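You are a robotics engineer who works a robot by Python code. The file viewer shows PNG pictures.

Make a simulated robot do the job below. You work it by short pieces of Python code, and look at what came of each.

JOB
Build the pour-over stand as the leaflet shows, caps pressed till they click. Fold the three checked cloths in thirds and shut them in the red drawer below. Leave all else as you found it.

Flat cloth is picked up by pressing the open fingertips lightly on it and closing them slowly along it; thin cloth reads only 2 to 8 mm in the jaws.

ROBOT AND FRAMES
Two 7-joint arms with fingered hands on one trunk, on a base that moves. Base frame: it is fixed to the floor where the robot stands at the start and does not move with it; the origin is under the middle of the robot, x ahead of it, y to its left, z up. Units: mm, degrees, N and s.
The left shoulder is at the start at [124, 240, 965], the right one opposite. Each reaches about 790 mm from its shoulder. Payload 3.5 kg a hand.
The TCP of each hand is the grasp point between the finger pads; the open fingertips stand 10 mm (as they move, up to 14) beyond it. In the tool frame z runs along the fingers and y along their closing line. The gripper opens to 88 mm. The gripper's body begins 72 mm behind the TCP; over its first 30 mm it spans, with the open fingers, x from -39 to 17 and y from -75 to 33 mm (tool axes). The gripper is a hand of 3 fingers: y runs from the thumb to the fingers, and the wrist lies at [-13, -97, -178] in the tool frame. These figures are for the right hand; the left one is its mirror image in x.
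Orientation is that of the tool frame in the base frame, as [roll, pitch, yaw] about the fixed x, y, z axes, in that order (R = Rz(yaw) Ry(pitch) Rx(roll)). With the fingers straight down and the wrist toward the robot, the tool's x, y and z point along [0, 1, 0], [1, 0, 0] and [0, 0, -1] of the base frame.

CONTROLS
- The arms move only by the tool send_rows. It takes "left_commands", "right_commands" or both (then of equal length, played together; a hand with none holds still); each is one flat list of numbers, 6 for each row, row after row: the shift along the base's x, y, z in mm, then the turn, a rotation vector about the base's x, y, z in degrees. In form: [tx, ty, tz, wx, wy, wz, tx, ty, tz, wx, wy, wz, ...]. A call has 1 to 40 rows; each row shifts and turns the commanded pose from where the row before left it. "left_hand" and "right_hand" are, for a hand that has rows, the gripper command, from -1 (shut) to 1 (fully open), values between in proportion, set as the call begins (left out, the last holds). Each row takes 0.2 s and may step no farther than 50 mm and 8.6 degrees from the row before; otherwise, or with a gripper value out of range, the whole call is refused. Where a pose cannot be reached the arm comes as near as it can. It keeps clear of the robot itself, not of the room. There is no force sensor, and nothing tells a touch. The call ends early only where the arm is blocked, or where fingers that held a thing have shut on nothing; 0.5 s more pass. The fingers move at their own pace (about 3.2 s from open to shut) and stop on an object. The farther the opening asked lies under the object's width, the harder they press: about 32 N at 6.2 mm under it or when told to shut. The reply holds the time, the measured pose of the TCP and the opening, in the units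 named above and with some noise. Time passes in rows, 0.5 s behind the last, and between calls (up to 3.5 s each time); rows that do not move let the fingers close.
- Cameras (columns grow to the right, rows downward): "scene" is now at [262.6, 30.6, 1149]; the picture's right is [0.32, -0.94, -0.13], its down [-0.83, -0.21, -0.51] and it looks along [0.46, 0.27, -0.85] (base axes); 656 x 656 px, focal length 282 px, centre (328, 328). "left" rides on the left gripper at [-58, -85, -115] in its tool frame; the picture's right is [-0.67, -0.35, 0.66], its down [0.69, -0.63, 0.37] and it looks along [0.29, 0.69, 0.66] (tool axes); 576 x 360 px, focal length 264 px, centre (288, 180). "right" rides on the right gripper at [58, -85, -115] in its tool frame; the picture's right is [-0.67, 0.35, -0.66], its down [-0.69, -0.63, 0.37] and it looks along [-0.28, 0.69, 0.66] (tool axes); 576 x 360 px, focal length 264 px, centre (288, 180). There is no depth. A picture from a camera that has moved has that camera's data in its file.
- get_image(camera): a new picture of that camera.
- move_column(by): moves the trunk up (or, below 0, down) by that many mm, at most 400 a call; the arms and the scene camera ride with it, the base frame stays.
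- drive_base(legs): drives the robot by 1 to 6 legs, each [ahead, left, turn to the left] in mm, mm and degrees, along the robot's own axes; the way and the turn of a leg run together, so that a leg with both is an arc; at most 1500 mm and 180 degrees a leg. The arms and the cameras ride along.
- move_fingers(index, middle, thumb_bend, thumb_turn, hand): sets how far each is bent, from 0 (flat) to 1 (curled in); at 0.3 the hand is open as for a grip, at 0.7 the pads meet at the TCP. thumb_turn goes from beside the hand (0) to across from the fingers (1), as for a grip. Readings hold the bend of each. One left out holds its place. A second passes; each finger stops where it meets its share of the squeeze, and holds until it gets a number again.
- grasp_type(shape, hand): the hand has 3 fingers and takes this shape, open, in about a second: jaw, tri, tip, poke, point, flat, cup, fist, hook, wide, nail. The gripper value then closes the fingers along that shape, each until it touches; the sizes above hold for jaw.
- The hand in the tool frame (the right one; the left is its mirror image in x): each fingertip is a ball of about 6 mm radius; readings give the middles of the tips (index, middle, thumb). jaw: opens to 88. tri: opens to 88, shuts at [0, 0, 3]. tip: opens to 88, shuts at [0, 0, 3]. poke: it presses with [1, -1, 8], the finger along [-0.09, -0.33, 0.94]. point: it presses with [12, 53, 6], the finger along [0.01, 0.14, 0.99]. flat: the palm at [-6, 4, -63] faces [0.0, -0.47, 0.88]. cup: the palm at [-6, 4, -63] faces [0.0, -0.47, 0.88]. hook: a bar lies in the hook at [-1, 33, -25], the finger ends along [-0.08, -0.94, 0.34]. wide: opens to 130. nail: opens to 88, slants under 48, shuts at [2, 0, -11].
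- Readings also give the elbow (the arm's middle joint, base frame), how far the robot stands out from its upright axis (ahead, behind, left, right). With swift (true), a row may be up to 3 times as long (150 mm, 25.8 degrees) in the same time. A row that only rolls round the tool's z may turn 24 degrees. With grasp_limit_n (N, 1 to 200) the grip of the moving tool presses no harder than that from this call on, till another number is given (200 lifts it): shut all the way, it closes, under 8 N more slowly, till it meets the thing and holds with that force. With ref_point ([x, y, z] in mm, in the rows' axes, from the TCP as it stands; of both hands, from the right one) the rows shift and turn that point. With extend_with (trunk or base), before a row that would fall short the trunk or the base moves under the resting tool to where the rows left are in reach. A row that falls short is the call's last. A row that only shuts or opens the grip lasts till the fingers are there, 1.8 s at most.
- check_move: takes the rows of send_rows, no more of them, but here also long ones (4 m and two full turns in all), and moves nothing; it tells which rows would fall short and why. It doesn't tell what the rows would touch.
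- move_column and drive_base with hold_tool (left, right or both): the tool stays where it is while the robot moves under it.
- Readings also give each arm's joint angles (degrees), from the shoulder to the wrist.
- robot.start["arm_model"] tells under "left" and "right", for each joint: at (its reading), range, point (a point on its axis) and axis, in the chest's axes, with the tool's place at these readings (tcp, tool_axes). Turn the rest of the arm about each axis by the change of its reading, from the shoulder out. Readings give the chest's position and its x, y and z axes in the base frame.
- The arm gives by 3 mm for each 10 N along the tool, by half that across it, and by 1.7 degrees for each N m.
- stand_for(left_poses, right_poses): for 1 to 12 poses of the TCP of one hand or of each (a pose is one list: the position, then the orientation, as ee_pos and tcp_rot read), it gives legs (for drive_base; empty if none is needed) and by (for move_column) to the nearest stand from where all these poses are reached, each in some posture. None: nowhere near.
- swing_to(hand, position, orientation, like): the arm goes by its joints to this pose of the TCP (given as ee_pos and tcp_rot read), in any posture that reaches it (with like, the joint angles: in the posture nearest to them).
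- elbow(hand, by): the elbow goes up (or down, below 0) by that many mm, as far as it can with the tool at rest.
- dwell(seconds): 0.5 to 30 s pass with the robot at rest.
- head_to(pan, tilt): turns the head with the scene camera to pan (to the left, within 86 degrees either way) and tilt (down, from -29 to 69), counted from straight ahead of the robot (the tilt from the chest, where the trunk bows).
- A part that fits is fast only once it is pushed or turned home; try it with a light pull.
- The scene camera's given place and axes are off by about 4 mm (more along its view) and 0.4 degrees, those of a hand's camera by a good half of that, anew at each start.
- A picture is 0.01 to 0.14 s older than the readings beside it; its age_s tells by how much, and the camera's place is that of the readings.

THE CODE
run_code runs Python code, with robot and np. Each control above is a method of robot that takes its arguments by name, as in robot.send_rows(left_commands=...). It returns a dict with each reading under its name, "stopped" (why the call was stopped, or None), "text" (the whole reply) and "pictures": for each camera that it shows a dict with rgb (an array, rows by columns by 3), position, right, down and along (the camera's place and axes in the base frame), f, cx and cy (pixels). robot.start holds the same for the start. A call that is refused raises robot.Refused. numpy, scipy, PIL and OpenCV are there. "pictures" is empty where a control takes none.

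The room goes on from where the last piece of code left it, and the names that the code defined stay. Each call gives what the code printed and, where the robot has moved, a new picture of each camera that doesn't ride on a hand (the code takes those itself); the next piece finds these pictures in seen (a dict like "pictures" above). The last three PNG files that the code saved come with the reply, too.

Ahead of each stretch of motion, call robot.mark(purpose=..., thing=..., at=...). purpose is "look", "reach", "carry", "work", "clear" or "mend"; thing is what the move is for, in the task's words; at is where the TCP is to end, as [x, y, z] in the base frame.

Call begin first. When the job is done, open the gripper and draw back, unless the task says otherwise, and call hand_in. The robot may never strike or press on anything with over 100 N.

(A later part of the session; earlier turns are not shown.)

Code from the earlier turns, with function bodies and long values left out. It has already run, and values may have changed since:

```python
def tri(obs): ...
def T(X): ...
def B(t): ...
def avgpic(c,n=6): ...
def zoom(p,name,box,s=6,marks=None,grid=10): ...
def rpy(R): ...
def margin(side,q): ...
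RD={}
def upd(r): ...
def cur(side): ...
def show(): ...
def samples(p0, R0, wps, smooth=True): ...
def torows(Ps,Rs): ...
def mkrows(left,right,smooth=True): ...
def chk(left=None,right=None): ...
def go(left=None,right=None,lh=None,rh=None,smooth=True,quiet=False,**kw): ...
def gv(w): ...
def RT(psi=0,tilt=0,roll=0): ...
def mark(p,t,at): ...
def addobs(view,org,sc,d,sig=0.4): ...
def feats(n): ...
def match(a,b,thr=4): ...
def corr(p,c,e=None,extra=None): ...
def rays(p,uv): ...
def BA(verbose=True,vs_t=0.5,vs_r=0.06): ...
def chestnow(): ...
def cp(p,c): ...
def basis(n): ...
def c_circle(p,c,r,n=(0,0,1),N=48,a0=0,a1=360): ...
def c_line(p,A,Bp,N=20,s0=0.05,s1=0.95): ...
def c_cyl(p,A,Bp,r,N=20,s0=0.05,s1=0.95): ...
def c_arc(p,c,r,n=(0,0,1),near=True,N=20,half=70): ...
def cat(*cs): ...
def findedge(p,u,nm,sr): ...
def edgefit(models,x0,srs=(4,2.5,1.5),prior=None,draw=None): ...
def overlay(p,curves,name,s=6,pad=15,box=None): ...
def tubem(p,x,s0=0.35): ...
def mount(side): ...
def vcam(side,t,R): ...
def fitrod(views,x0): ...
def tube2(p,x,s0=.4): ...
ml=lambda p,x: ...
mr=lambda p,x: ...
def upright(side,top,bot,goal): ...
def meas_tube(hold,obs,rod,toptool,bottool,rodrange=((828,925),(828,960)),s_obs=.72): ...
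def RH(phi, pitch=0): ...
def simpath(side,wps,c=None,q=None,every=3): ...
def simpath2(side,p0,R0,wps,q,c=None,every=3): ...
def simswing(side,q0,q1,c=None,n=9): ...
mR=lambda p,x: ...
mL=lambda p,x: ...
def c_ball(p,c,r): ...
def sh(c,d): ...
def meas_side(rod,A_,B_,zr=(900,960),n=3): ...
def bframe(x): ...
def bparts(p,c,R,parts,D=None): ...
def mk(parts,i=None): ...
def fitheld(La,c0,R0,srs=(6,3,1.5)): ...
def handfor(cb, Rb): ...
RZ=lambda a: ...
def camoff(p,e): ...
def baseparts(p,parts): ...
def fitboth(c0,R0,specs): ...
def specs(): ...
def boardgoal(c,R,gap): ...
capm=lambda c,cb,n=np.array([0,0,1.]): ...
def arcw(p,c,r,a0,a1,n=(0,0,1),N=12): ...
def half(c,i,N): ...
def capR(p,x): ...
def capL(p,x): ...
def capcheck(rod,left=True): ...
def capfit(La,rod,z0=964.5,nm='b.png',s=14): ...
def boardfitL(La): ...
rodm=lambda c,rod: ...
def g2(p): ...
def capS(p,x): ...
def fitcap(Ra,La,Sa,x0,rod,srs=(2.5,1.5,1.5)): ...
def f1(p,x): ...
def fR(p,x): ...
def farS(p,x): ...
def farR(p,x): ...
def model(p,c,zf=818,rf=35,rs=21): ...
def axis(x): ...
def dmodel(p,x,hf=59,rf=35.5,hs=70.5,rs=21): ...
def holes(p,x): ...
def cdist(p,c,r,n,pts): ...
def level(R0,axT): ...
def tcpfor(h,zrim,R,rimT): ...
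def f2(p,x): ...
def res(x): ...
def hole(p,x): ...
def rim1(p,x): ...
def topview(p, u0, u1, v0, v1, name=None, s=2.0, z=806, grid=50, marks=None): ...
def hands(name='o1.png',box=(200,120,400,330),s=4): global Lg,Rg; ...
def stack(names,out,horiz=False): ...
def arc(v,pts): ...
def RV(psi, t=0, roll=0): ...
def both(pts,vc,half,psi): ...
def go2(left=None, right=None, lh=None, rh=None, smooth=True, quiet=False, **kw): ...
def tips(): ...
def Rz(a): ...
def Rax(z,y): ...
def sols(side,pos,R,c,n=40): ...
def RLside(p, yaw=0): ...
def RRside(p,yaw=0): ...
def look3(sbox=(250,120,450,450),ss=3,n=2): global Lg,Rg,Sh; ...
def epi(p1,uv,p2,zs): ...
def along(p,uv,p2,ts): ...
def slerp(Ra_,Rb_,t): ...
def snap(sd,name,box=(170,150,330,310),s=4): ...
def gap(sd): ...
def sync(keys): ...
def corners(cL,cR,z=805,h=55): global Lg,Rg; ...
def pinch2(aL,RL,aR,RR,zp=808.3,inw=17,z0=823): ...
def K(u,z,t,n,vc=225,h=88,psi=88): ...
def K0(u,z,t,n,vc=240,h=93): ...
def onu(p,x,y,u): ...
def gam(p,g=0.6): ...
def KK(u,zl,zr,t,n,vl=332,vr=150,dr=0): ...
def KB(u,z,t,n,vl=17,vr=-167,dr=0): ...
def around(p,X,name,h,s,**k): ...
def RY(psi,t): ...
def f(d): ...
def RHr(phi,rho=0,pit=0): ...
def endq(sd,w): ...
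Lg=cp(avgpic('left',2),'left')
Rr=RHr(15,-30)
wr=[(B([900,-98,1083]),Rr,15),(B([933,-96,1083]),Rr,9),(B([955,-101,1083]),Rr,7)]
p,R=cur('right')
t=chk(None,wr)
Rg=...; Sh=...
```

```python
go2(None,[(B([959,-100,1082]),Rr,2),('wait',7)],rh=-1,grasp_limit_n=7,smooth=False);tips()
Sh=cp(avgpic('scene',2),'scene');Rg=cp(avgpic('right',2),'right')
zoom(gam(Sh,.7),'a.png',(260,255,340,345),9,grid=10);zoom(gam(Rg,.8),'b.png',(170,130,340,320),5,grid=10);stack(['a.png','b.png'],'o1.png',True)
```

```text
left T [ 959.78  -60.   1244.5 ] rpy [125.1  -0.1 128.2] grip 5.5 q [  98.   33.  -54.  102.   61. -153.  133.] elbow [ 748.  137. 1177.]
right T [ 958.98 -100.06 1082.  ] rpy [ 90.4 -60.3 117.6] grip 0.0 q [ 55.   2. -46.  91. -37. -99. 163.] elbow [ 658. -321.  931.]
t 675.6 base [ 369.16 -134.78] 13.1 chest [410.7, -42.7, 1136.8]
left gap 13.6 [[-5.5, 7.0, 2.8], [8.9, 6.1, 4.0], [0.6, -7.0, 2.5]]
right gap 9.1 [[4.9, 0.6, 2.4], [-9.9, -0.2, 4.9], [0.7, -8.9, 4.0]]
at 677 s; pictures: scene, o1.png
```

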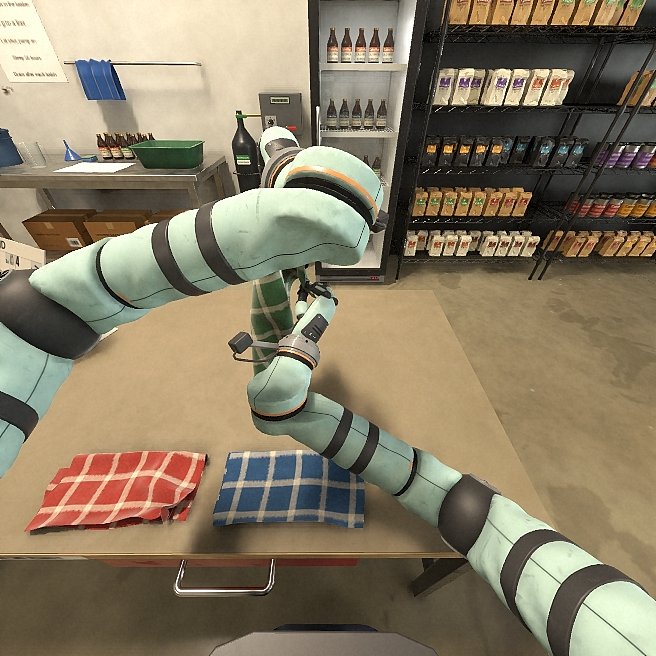

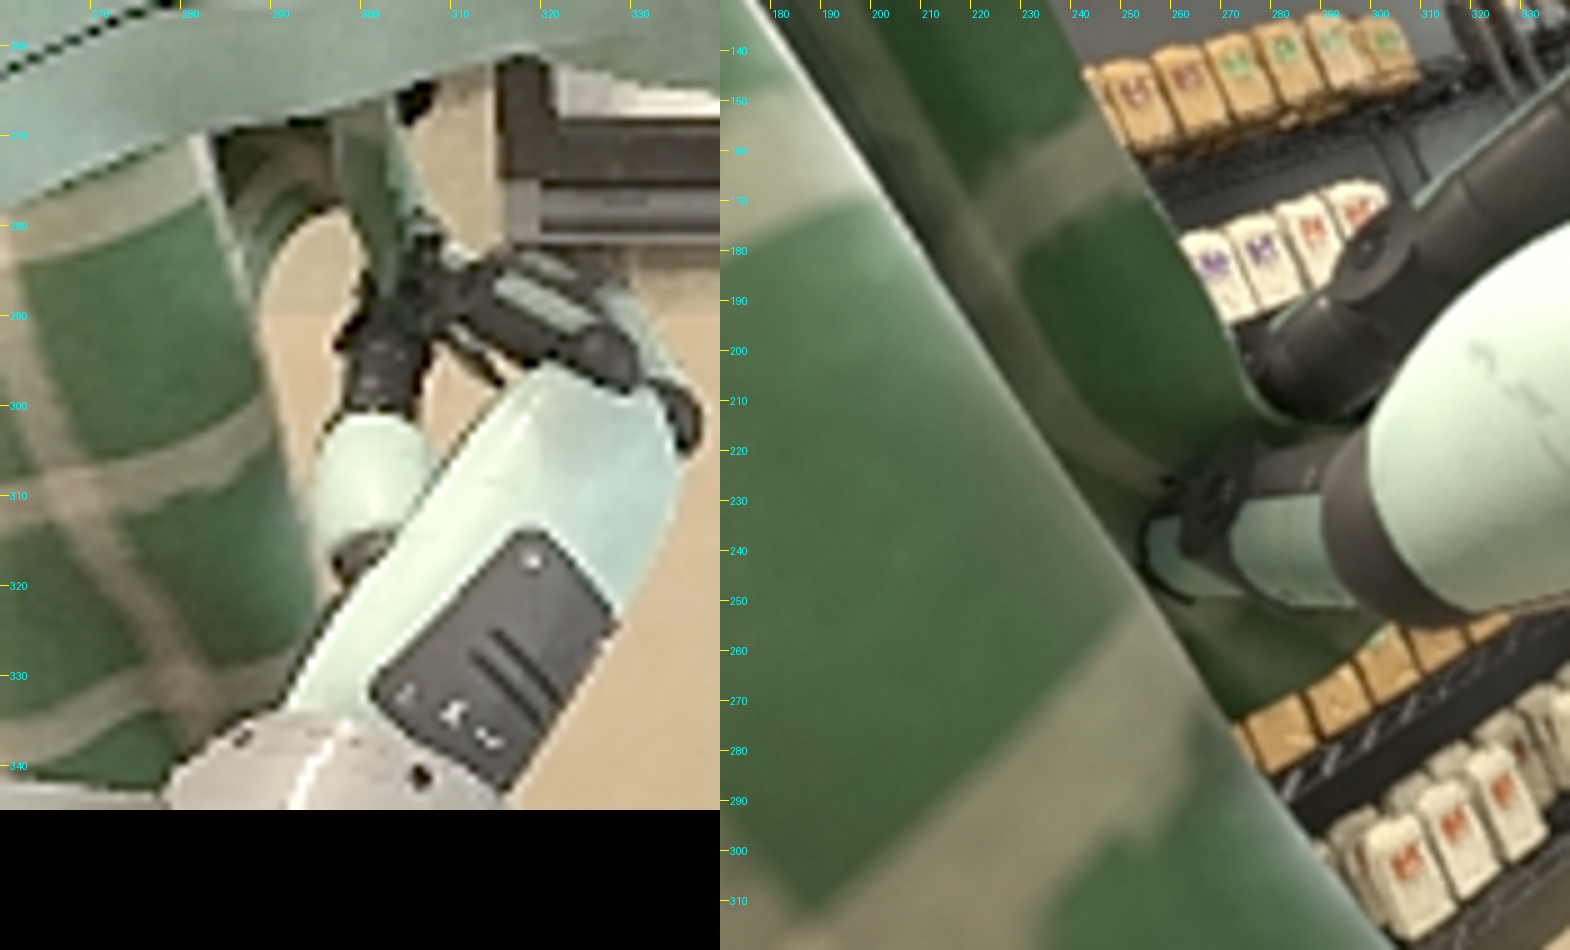

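```python
Re=RV(0,45)
keys=[([956,-55,1232],RY(-25,55),[948,-148,1100],slerp(Rr,Re,.35),7),([950,-50,1205],RY(-62,52),[948,-202,1148],slerp(Rr,Re,.75),6),([950,-48,1188],RY(-80,50),[950,-220,1188],Re,4)]
wl,wr=sync(keys)
for sd,w in(('left',wl),('right',wr)):
    p,R=cur(sd);print(sd);simpath2(sd,p,R,w,np.array(RD[sd+'_joint angles'],float),every=4)
t=chk(wl,wr)
if 'every row' in t:
    mark('work','green checked cloth',B([950,-220,1188]))
    go2(wl,wr,smooth=False);tips()
```

```text
left
0 [ 960.  -60. 1244.] [  98.   33.  -55.  102.   60. -151.  133.] 0.0 elb [ 747.  138. 1179.] wr [ 772. -134. 1268.]
4 [ 958.  -57. 1237.] [ 97.  55. -59. 118.  45. -98. 110.] 0.0 elb [ 708.  245. 1202.] wr [ 758.  -32. 1260.]
8 [ 955.  -54. 1228.] [ 90.  70. -58. 116.  35. -43.  88.] 0.0 elb [ 658.  311. 1198.] wr [ 790.   61. 1252.]
12 [ 951.  -51. 1210.] [106.  76. -85. 103.  31.  10.  72.] 0.0 elb [ 636.  315. 1246.] wr [ 849.  122. 1241.]
16 [ 950.  -49. 1192.] [109.  69. -96.  84.  11.  48.  71.] 0.0 elb [ 662.  287. 1251.] wr [ 912.  147. 1231.]
17 [ 950.  -48. 1188.] [109.  67. -96.  79.   7.  56.  70.] 0.0 elb [ 671.  278. 1248.] wr [ 928.  150. 1228.]
right
0 [ 959. -100. 1082.] [ 55.   2. -46.  90. -37. -99. 164.] 0.0 elb [ 659. -320.  931.] wr [ 767.  -70. 1023.]
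4 [ 953. -127. 1092.] [ 55.  10. -46. 102. -26. -98. 144.] 0.0 elb [ 669. -365.  936.] wr [ 754. -116. 1051.]
8 [ 948. -157. 1108.] [ 56.  18. -43. 113. -10. -99. 126.] 0.0 elb [ 681. -404.  952.] wr [ 746. -161. 1091.]
12 [ 948. -193. 1140.] [  61.   26.  -35.  120.   13. -105.  105.] 0.0 elb [ 700. -436.  989.] wr [ 746. -207. 1156.]
16 [ 950. -216. 1178.] [  70.   29.  -28.  119.   36. -115.   89.] 0.0 elb [ 721. -441. 1036.] wr [ 753. -230. 1227.]
17 [ 950. -220. 1188.] [  72.   29.  -27.  117.   41. -117.   86.] 0.0 elb [ 726. -440. 1049.] wr [ 756. -233. 1245.]
17 every row is in reach
left fingertips at the last pose, as now bent (base frame): [[934.0, 161.0, 1192.0], [947.0, 166.0, 1192.0], [935.0, 172.0, 1182.0]]
right fingertips at the last pose, as now bent (base frame): [[976.0, 7.0, 1186.0], [980.0, -8.0, 1185.0], [972.0, 0.0, 1179.0]]
left T [ 949.78  -47.81 1188.1 ] rpy [130.1   0.2  23.1] grip 3.2 q [ 114.   67. -103.   81.   12.   57.   66.] elbow [ 667.  276. 1263.]
right T [ 950.94 -221.08 1187.7 ] rpy [134.9  -0.3 103. ] grip 0.0 q [  71.   28.  -25.  118.   40. -118.   84.] elbow [ 726. -434. 1042.]
t 681.3 base [ 369.16 -134.78] 13.1 chest [410.9, -42.5, 1137.1]
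left gap 13.8 [[-5.5, 7.0, 2.8], [9.3, 6.7, 2.7], [-1.0, -6.9, 2.6]]
right gap 8.4 [[6.3, 0.2, 2.6], [-9.1, 1.3, 4.5], [-1.2, -7.6, 3.8]]
at 682 s; pictures: scene
```

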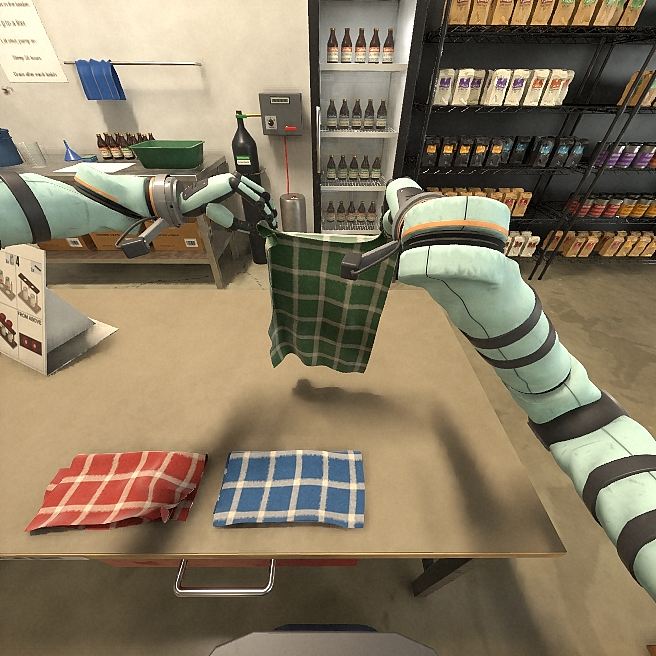

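```python
Sh=cp(avgpic('scene',3),'scene');Lg=cp(avgpic('left',2),'left');Rg=cp(avgpic('right',2),'right')
zoom(gam(Sh,.7),'o2.png',(230,190,430,420),6,grid=10)
zoom(gam(Lg,.7),'a.png',(0,0,576,360),2,grid=50);zoom(gam(Rg,.7),'b.png',(0,0,576,360),2,grid=50);stack(['a.png','b.png'],'o1.png')
```

```text
at 682 s; pictures: o2.png, o1.png
```

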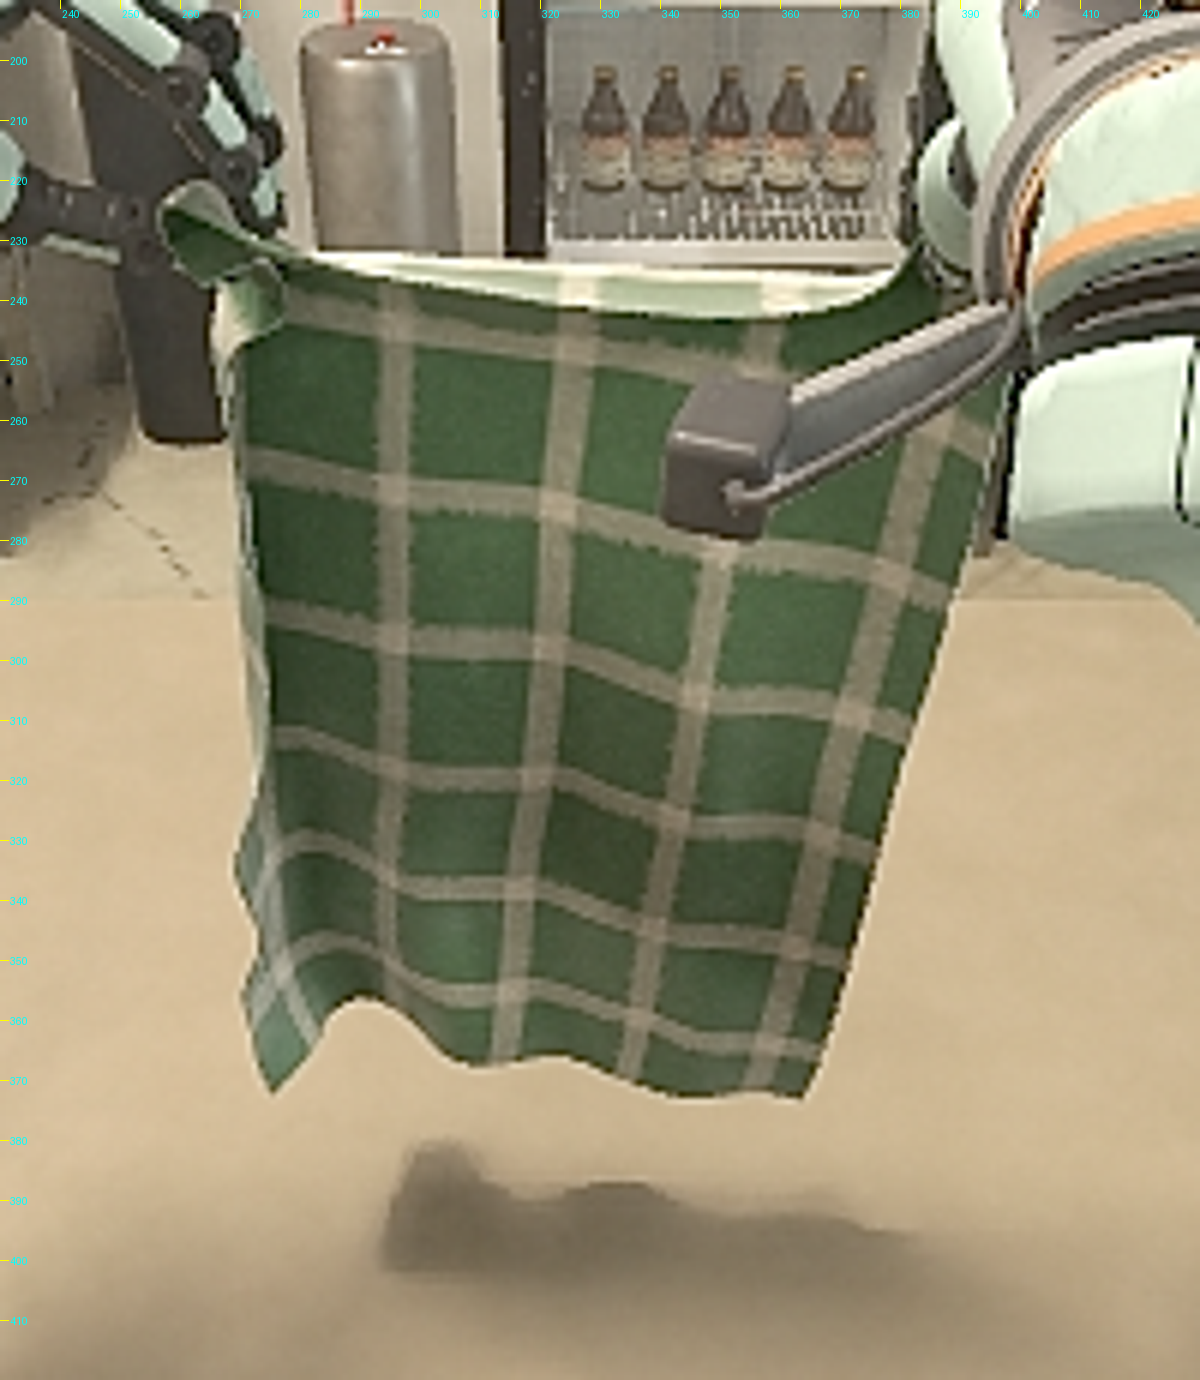

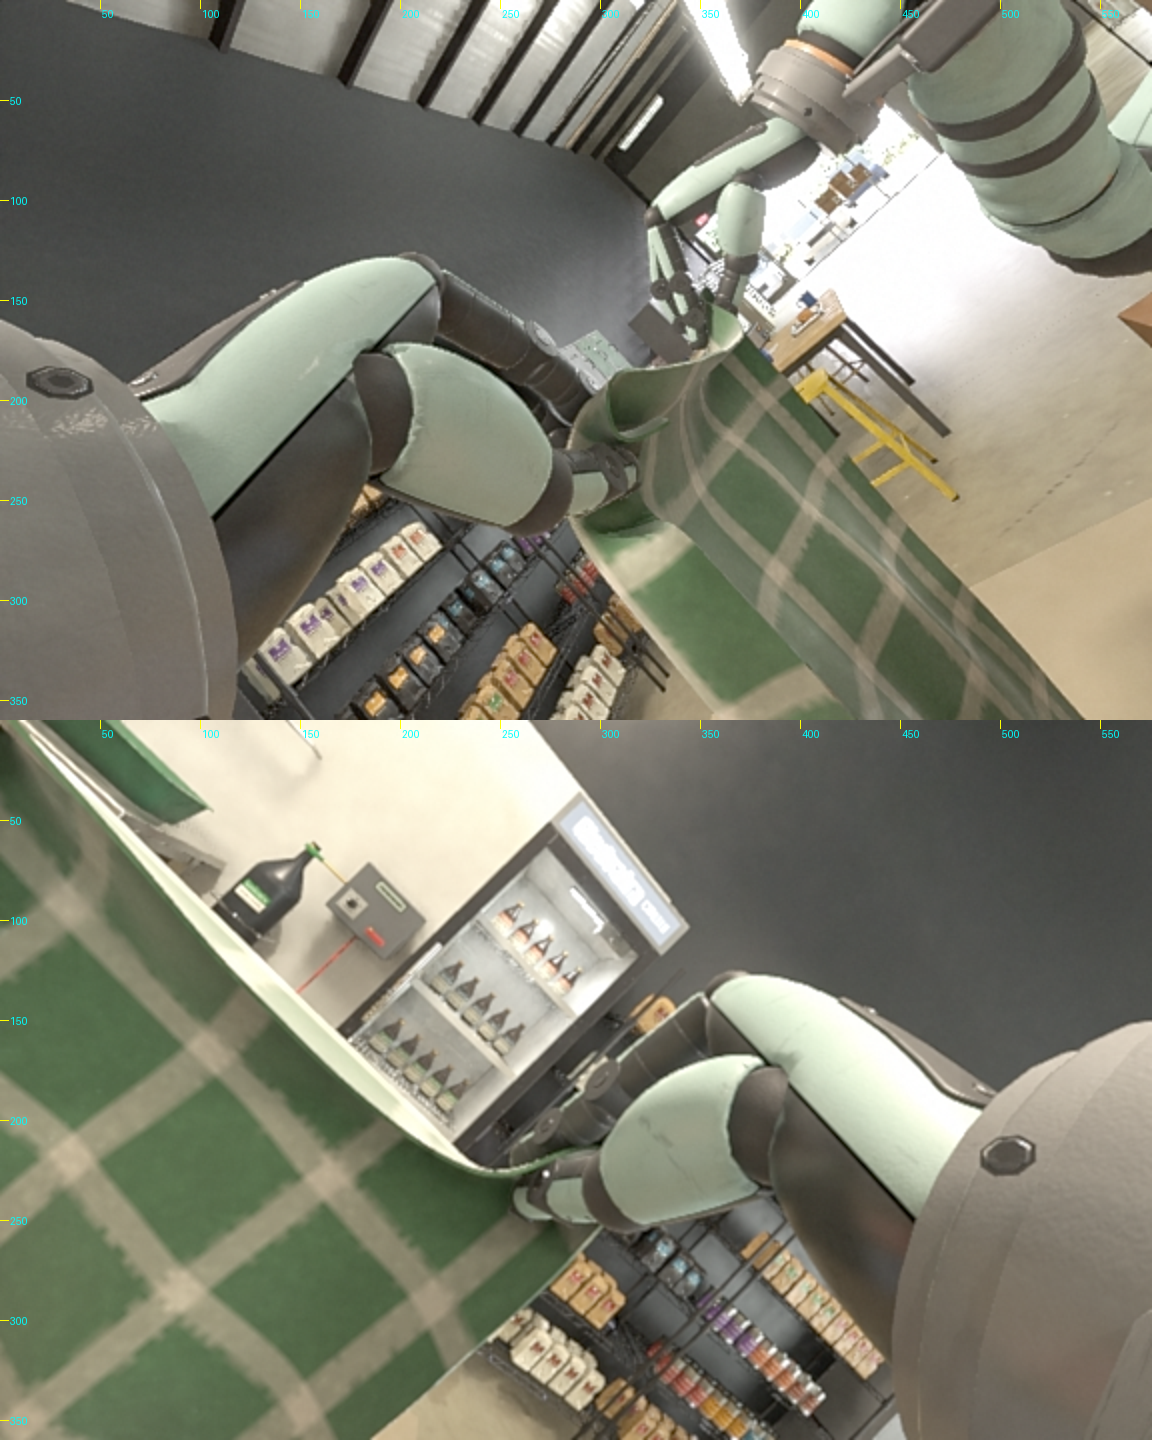

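```python
ang=21
def KG(u,v,z,pl,tl,tr,n,sp=175,a=None,dzr=0):
    a=ang if a is None else a
    return ([u,v,z],RY(pl,tl),[u+sp*np.sin(np.radians(a)),v-sp*np.cos(np.radians(a)),z+dzr],RY(a,tr),n)
k0=[KG(1008,-140,1172,-90,42,45,7)]
k1=[KG(985,-172,1125,-90,42,45,4),KG(860,-222,985,-85,30,45,10),KG(735,-270,858,-72,15,42,10),KG(700,-283,826,-69,8,40,3)]
wl,wr=sync(k0+k1)
for sd,w in(('left',wl),('right',wr)):
    p,R=cur(sd);print(sd);simpath2(sd,p,R,w,np.array(RD[sd+'_joint angles'],float),every=5)
t=chk(wl,wr)
```

```text
left
0 [ 950.  -48. 1188.] [ 113.   66. -103.   79.   12.   58.   66.] 0.0 elb [ 670.  273. 1260.] wr [ 928.  150. 1228.]
5 [ 991. -114. 1177.] [ 113.   45. -105.   52.    4.   73.   68.] 0.0 elb [ 724.  177. 1248.] wr [ 994.   80. 1236.]
10 [ 991. -164. 1137.] [ 111.   36. -105.   46.    3.   73.   67.] 0.0 elb [ 739.  137. 1227.] wr [1003.   27. 1204.]
15 [ 935. -192. 1069.] [ 111.   43. -105.   74.   10.   47.   67.] 0.0 elb [ 731.  171. 1232.] wr [ 941.   -7. 1152.]
20 [ 872. -217.  999.] [ 108.   44. -104.   92.   17.   23.   68.] 0.0 elb [ 732.  180. 1219.] wr [ 872.  -42. 1101.]
25 [ 810. -241.  934.] [ 103.   40. -102.  106.   24.   -4.   74.] 0.0 elb [ 740.  169. 1189.] wr [ 795.  -80. 1057.]
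30 [ 748. -265.  871.] [  96.   31. -100.  112.   29.  -32.   84.] 0.0 elb [ 749.  131. 1142.] wr [ 719. -124. 1014.]
34 [ 700. -283.  826.] [  96.   19. -102.  111.   38.  -48.   91.] 0.0 elb [ 749.   76. 1121.] wr [ 669. -166.  989.]
right
0 [ 951. -221. 1188.] [  71.   28.  -25.  117.   40. -117.   84.] 0.0 elb [ 725. -435. 1042.] wr [ 757. -234. 1244.]
5 [1036. -280. 1176.] [ 67.  43. -21. 101.  46. -71.  55.] 0.0 elb [ 701. -514. 1059.] wr [ 852. -342. 1233.]
10 [1053. -327. 1137.] [ 60.  49. -20.  96.  55. -52.  37.] 0.0 elb [ 673. -549. 1047.] wr [ 877. -409. 1194.]
15 [ 998. -355. 1069.] [ 42.  53. -14. 109.  49. -48.  40.] 0.0 elb [ 610. -585. 1000.] wr [ 821. -437. 1126.]
20 [ 935. -380.  999.] [ 22.  53.  -8. 120.  42. -40.  38.] 0.0 elb [ 529. -605.  960.] wr [ 758. -462. 1056.]
25 [ 873. -405.  934.] [  4.  53.  -4. 125.  36. -29.  33.] 0.0 elb [ 445. -614.  946.] wr [ 697. -486.  995.]
30 [ 810. -429.  871.] [-13.  52.  -3. 126.  29. -14.  25.] 0.0 elb [ 369. -613.  953.] wr [ 636. -509.  937.]
34 [ 763. -446.  826.] [-22.  53.  -3. 124.  25.  -4.  21.] 0.0 elb [ 326. -612.  970.] wr [ 591. -526.  900.]
34 every row is in reach
left fingertips at the last pose, as now bent (base frame): [[746.0, -126.0, 823.0], [757.0, -117.0, 823.0], [741.0, -112.0, 822.0]]
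right fingertips at the last pose, as now bent (base frame): [[841.0, -256.0, 824.0], [851.0, -268.0, 824.0], [841.0, -265.0, 818.0]]
at 682 s; pictures: scene
```

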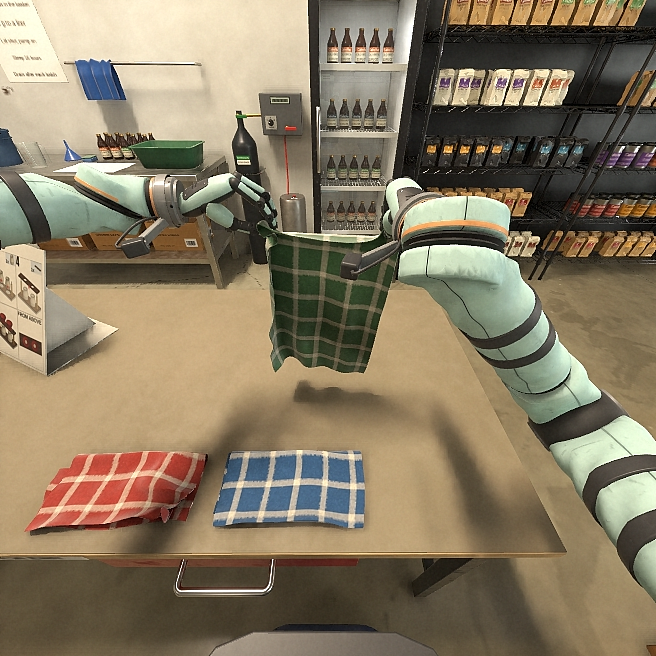

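```python
mark('work','green checked cloth',B([1008,-140,1172]))
wl,wr=sync(k0)
go2(wl,wr,smooth=True);tips()
Sh=cp(avgpic('scene',1),'scene')
```

```text
left T [1007.57 -139.19 1171.4 ] rpy [137.9   0.2  13.4] grip 0.0 q [ 113.   35. -106.   37.   -2.   82.   69.] elbow [ 738.  130. 1235.]
right T [1070.28 -303.89 1171.8 ] rpy [134.8  -0.1 123.8] grip 0.0 q [ 68.  48. -23.  91.  55. -55.  40.] elbow [ 695. -530. 1077.]
t 685.4 base [ 369.16 -134.78] 13.1 chest [411.2, -43.3, 1137.8]
left gap 13.1 [[-5.4, 6.8, 3.0], [8.5, 4.8, 3.7], [0.2, -7.3, 2.7]]
right gap 8.6 [[6.3, 0.2, 2.6], [-9.1, 1.3, 4.5], [-2.0, -7.8, 4.1]]
at 686 s; pictures: scene
```

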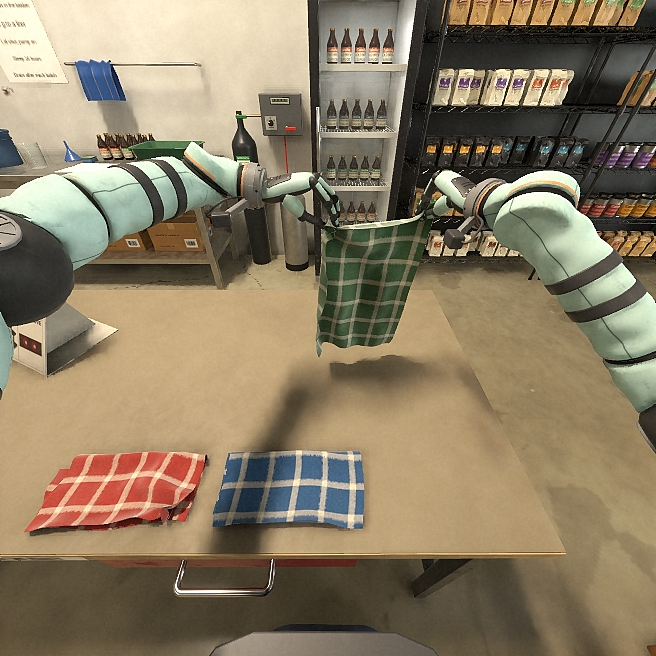

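```python
Sh=cp(avgpic('scene',3),'scene');Lg=cp(avgpic('left',2),'left');Rg=cp(avgpic('right',2),'right')
zoom(gam(Sh,.7),'o2.png',(280,200,480,420),6,grid=10)
zoom(gam(Lg,.7),'a.png',(0,0,576,360),2,grid=50);zoom(gam(Rg,.7),'b.png',(0,0,576,360),2,grid=50);stack(['a.png','b.png'],'o1.png')
topview(Sh,900,1200,-420,-40,'o3.png',s=3,z=804,grid=25)
```

```text
at 687 s; pictures: o2.png, o1.png, o3.png
```

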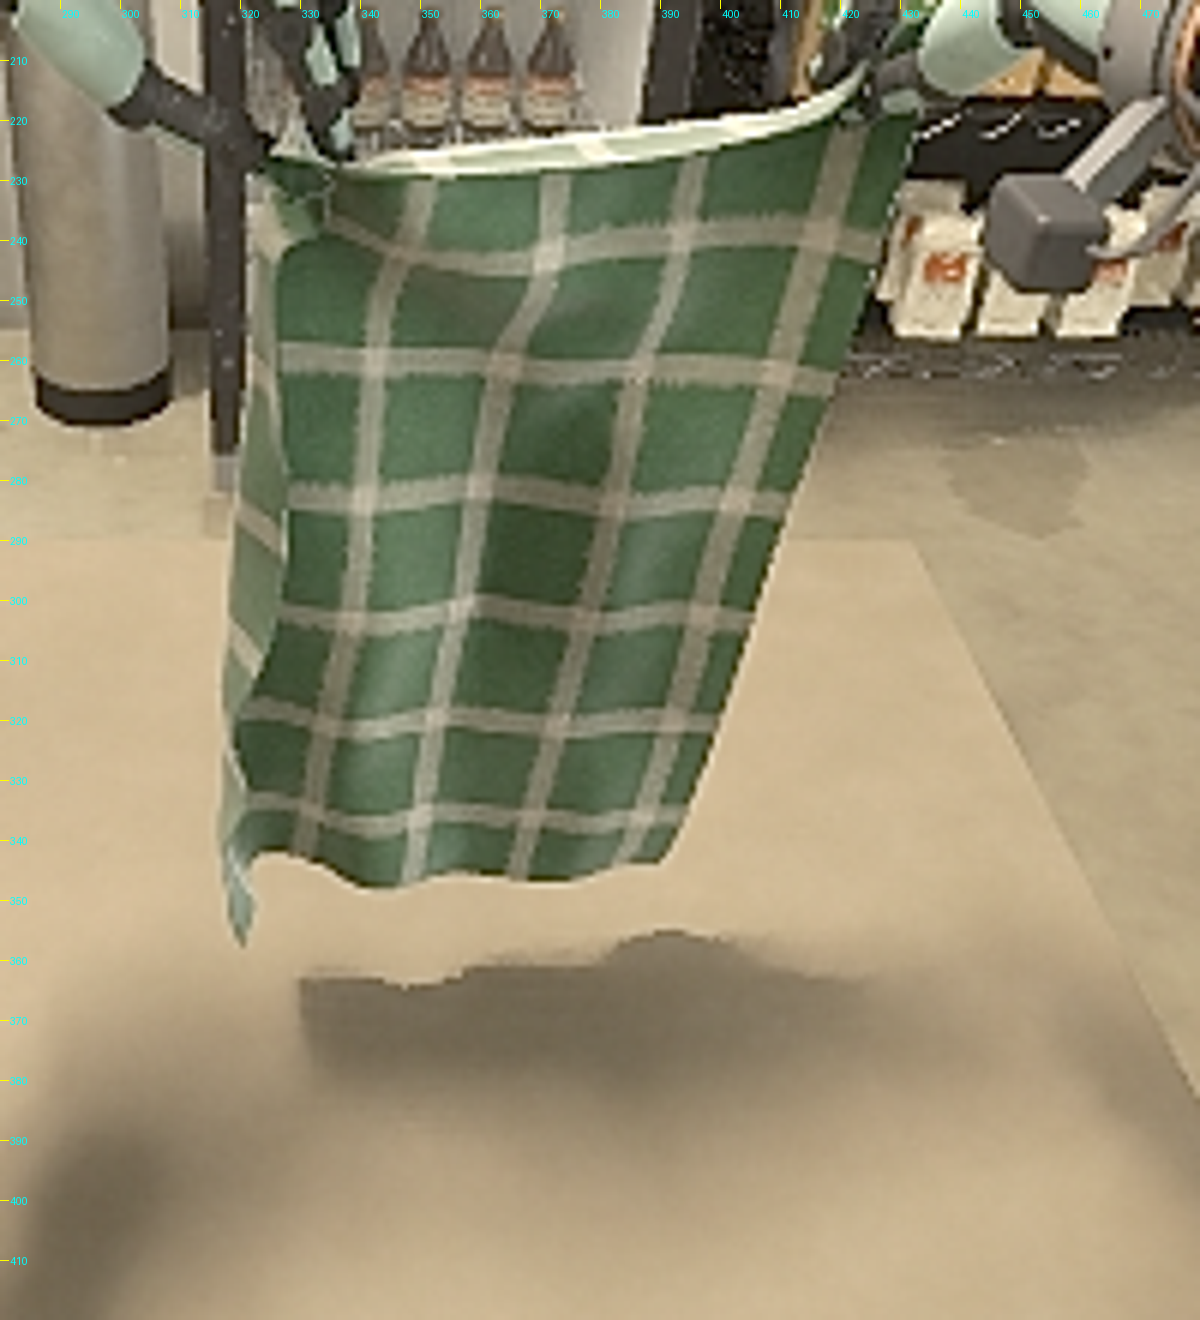

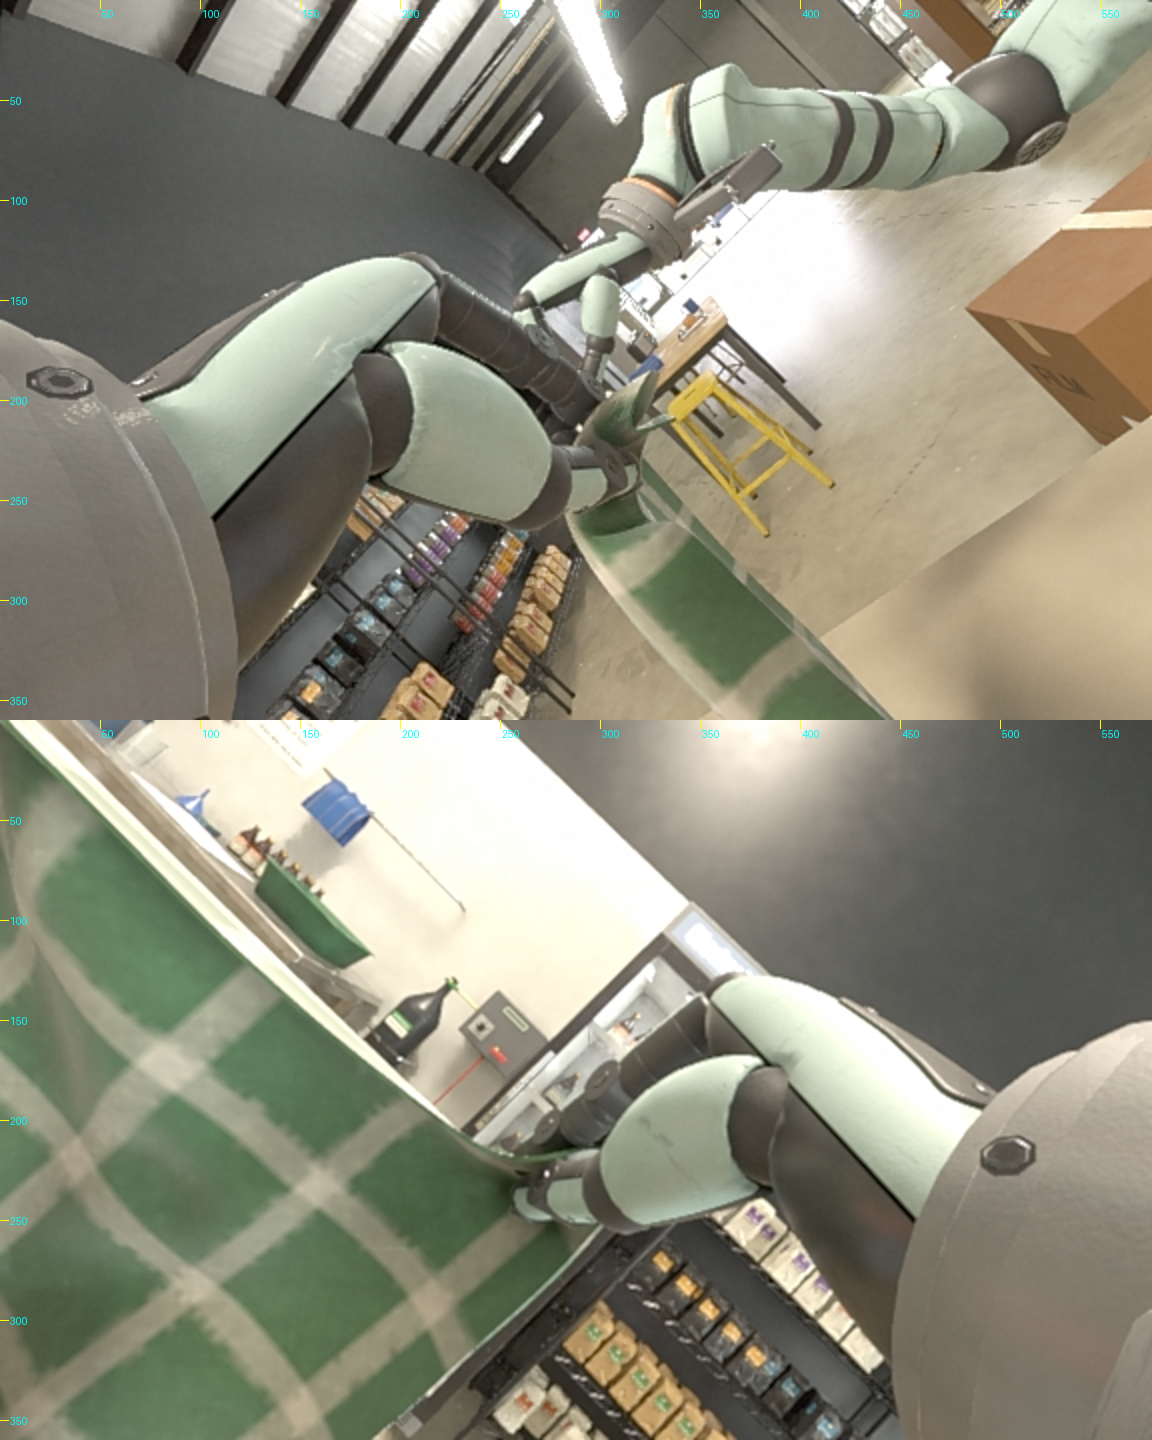

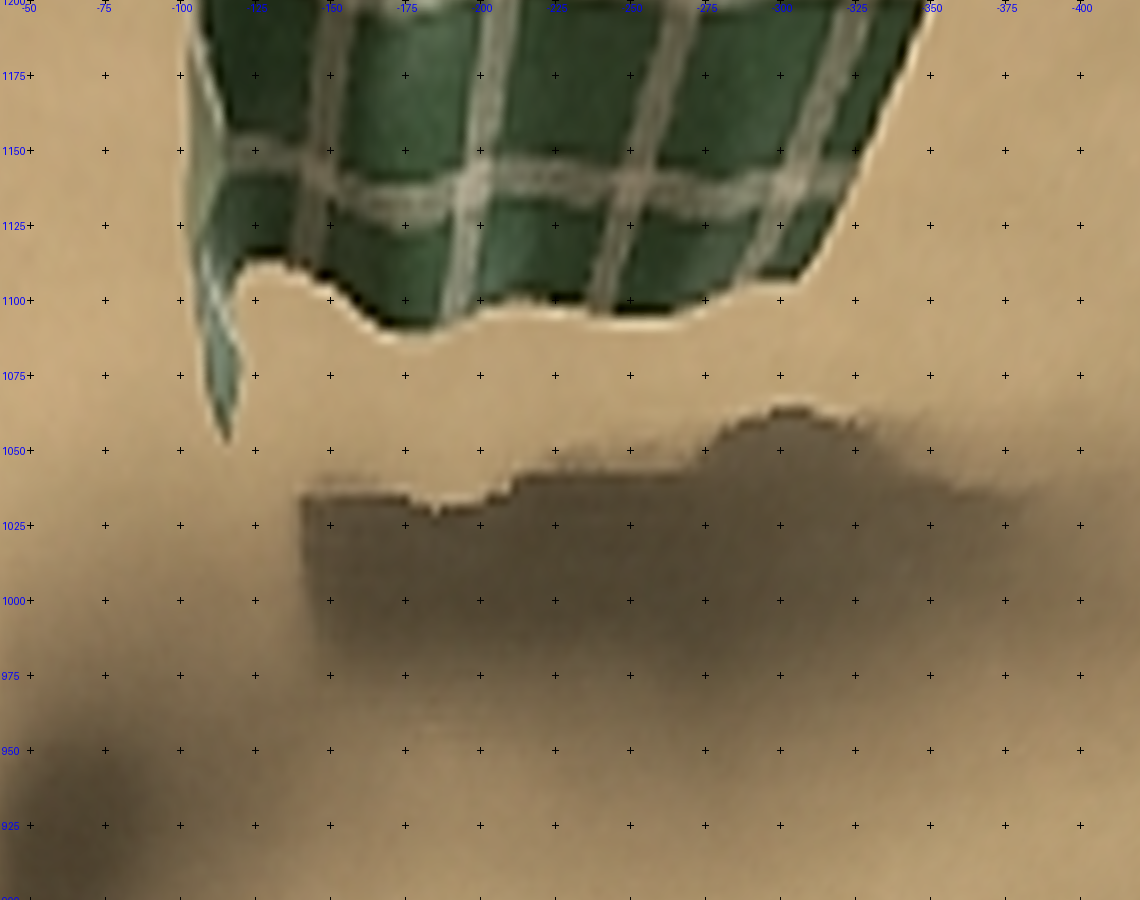

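```python
mark('work','green checked cloth',B([905,-218,1015]))
wl,wr=sync([KG(1006,-134,1134,-90,42,45,3),KG(968,-182,1082,-88,40,45,6),KG(905,-218,1015,-86,34,45,6)])
t=chk(wl,wr)
if 'every row' in t:
    go2(wl,wr,smooth=False);tips()
    Sh=cp(avgpic('scene',2),'scene');Lg=cp(avgpic('left',1),'left');Rg=cp(avgpic('right',1),'right')
    zoom(gam(Sh,.7),'o2.png',(290,270,490,440),6,grid=10)
    zoom(gam(Lg,.7),'a.png',(0,0,576,360),2,grid=50);zoom(gam(Rg,.7),'b.png',(0,0,576,360),2,grid=50);stack(['a.png','b.png'],'o1.png')
```

```text
15 every row is in reach
left fingertips at the last pose, as now bent (base frame): [[928.0, -16.0, 1016.0], [941.0, -10.0, 1015.0], [928.0, -3.0, 1009.0]]
right fingertips at the last pose, as now bent (base frame): [[1027.0, -146.0, 1013.0], [1037.0, -158.0, 1013.0], [1027.0, -155.0, 1007.0]]
left T [ 903.57 -217.25 1014.5 ] rpy [146.2   0.2  16.9] grip 0.0 q [ 106.   42. -102.   84.   11.   31.   70.] elbow [ 735.  175. 1213.]
right T [ 966.52 -382.21 1014.4 ] rpy [134.8  -0.2 123.9] grip 0.0 q [ 29.  56. -12. 115.  42. -38.  40.] elbow [ 556. -608.  983.]
t 690.7 base [ 369.16 -134.78] 13.1 chest [410.5, -44.3, 1137.8]
left gap 11.2 [[-5.4, 6.8, 3.0], [8.4, 4.5, 4.5], [-1.4, -5.5, 3.1]]
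right gap 8.6 [[6.3, 0.2, 2.6], [-9.1, 1.3, 4.5], [-2.0, -7.8, 4.1]]
at 691 s; pictures: scene, o2.png, o1.png
```

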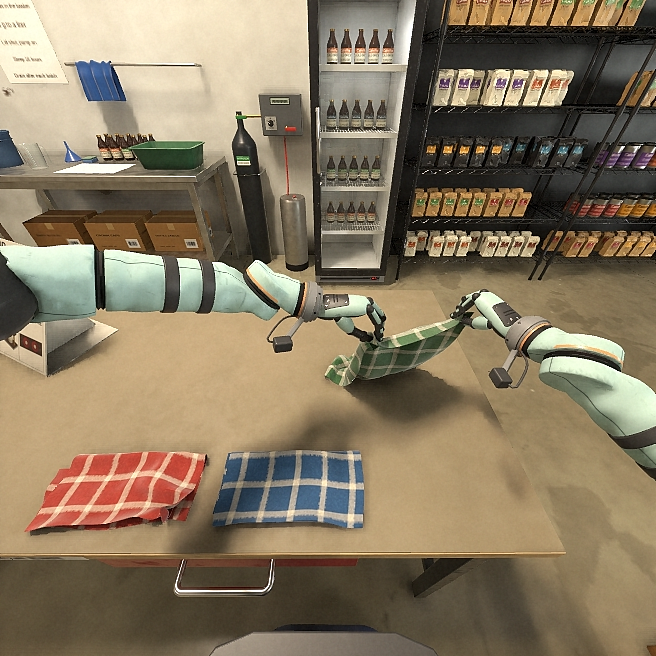

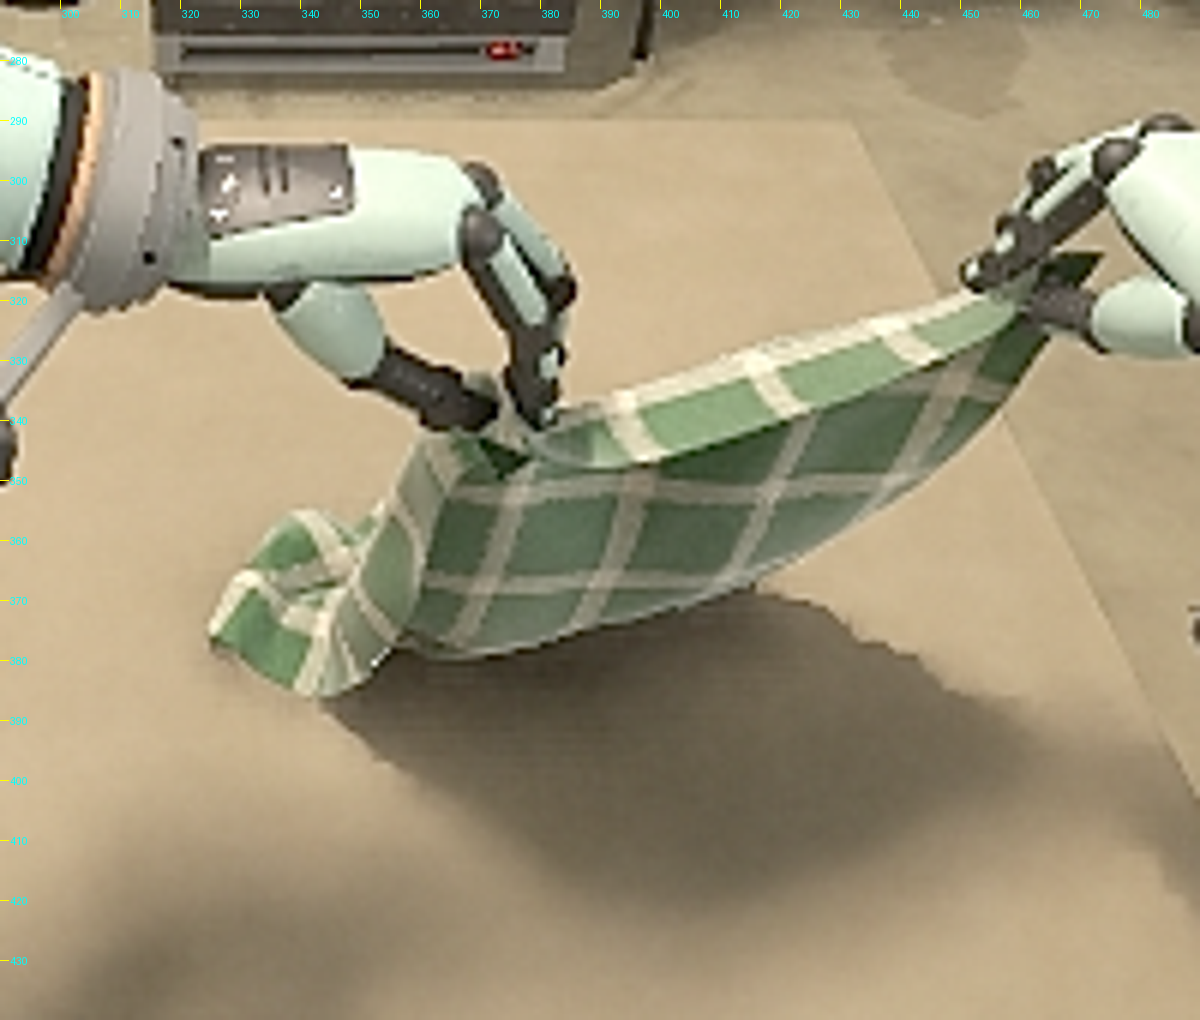

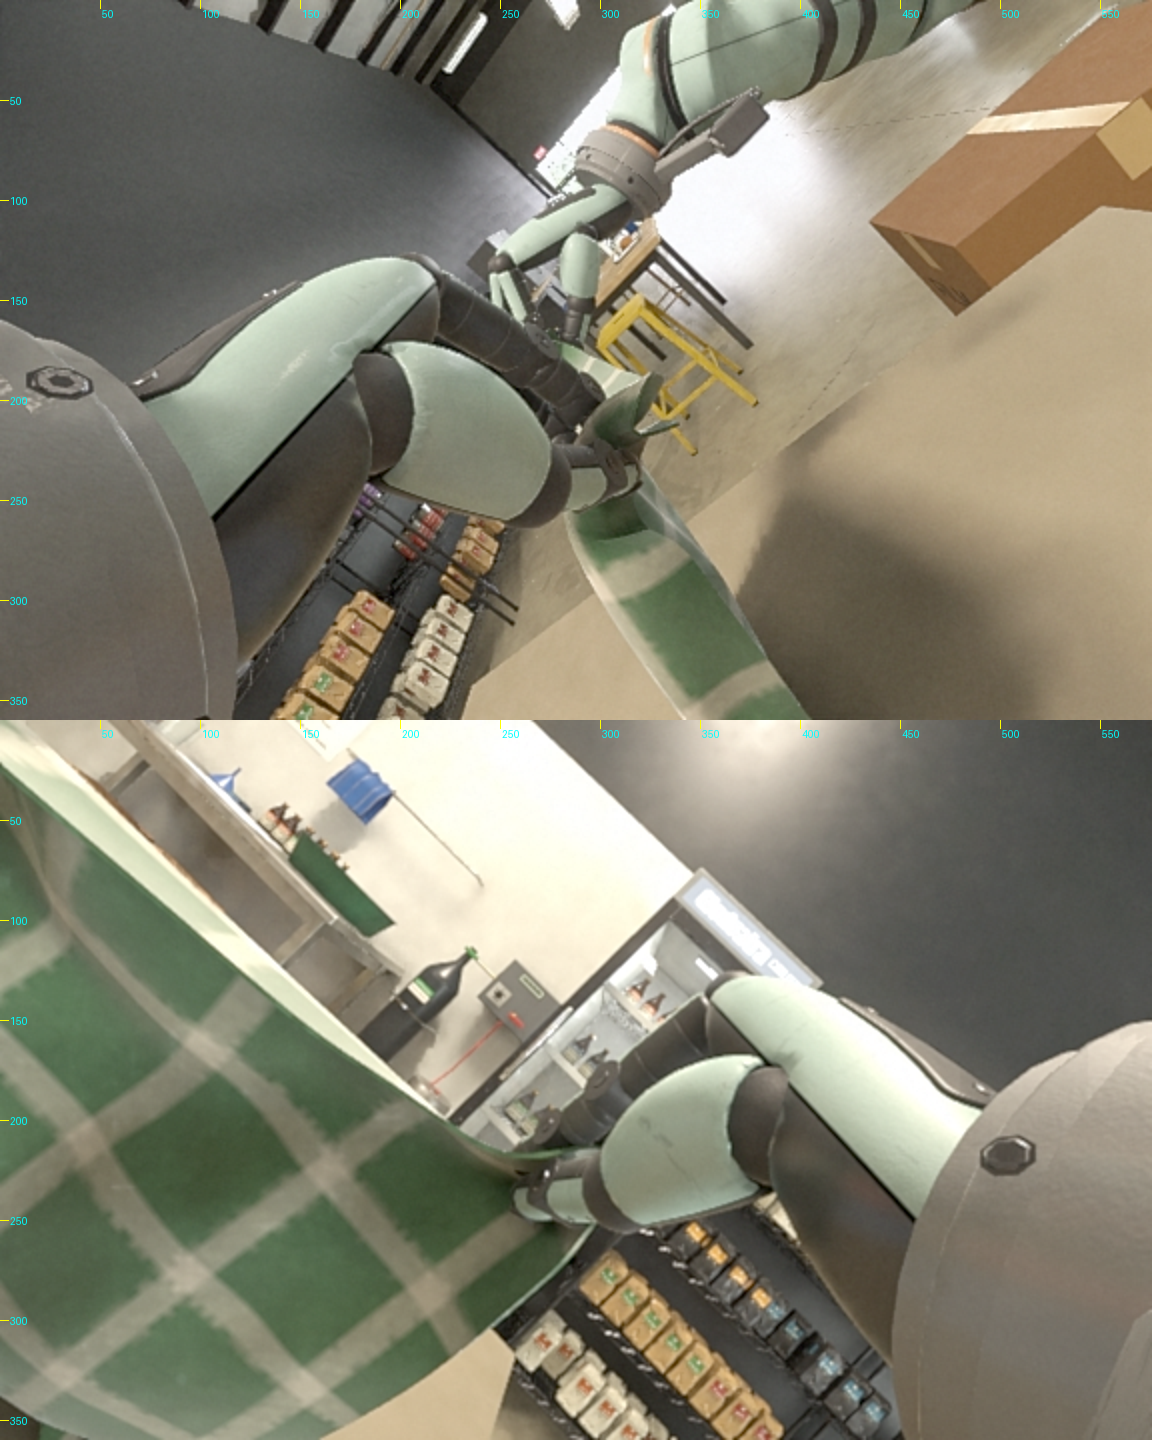

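```python
mark('work','green checked cloth',B([770,-266,895]))
wl,wr=sync([KG(775,-266,898,-77,20,42,11)])
go2(wl,wr,smooth=False);tips()
Sh=cp(avgpic('scene',2),'scene');Lg=cp(avgpic('left',1),'left');Rg=cp(avgpic('right',1),'right')
zoom(gam(Sh,.7),'o2.png',(310,320,560,500),5,grid=10)
zoom(gam(Lg,.7),'a.png',(0,0,576,360),2,grid=50);zoom(gam(Rg,.7),'b.png',(0,0,576,360),2,grid=50);stack(['a.png','b.png'],'o1.png')
```

```text
left T [ 773.55 -265.54  897.7 ] rpy [159.8   0.   26.1] grip 0.0 q [  99.   34. -101.  109.   24.  -20.   81.] elbow [ 747.  142. 1165.]
right T [ 836.83 -429.96  897.5 ] rpy [138.1   0.2 123.8] grip 0.0 q [ -7.  56.  -2. 126.  30. -20.  32.] elbow [ 398. -624.  963.]
t 693.7 base [ 369.16 -134.78] 13.1 chest [409.4, -45.0, 1137.8]
left gap 12.2 [[-5.4, 6.8, 3.0], [9.8, 4.3, 2.7], [-0.8, -6.7, 3.2]]
right gap 8.6 [[6.3, 0.2, 2.6], [-9.1, 1.3, 4.5], [-2.0, -7.8, 4.1]]
at 694 s; pictures: scene, o2.png, o1.png
```

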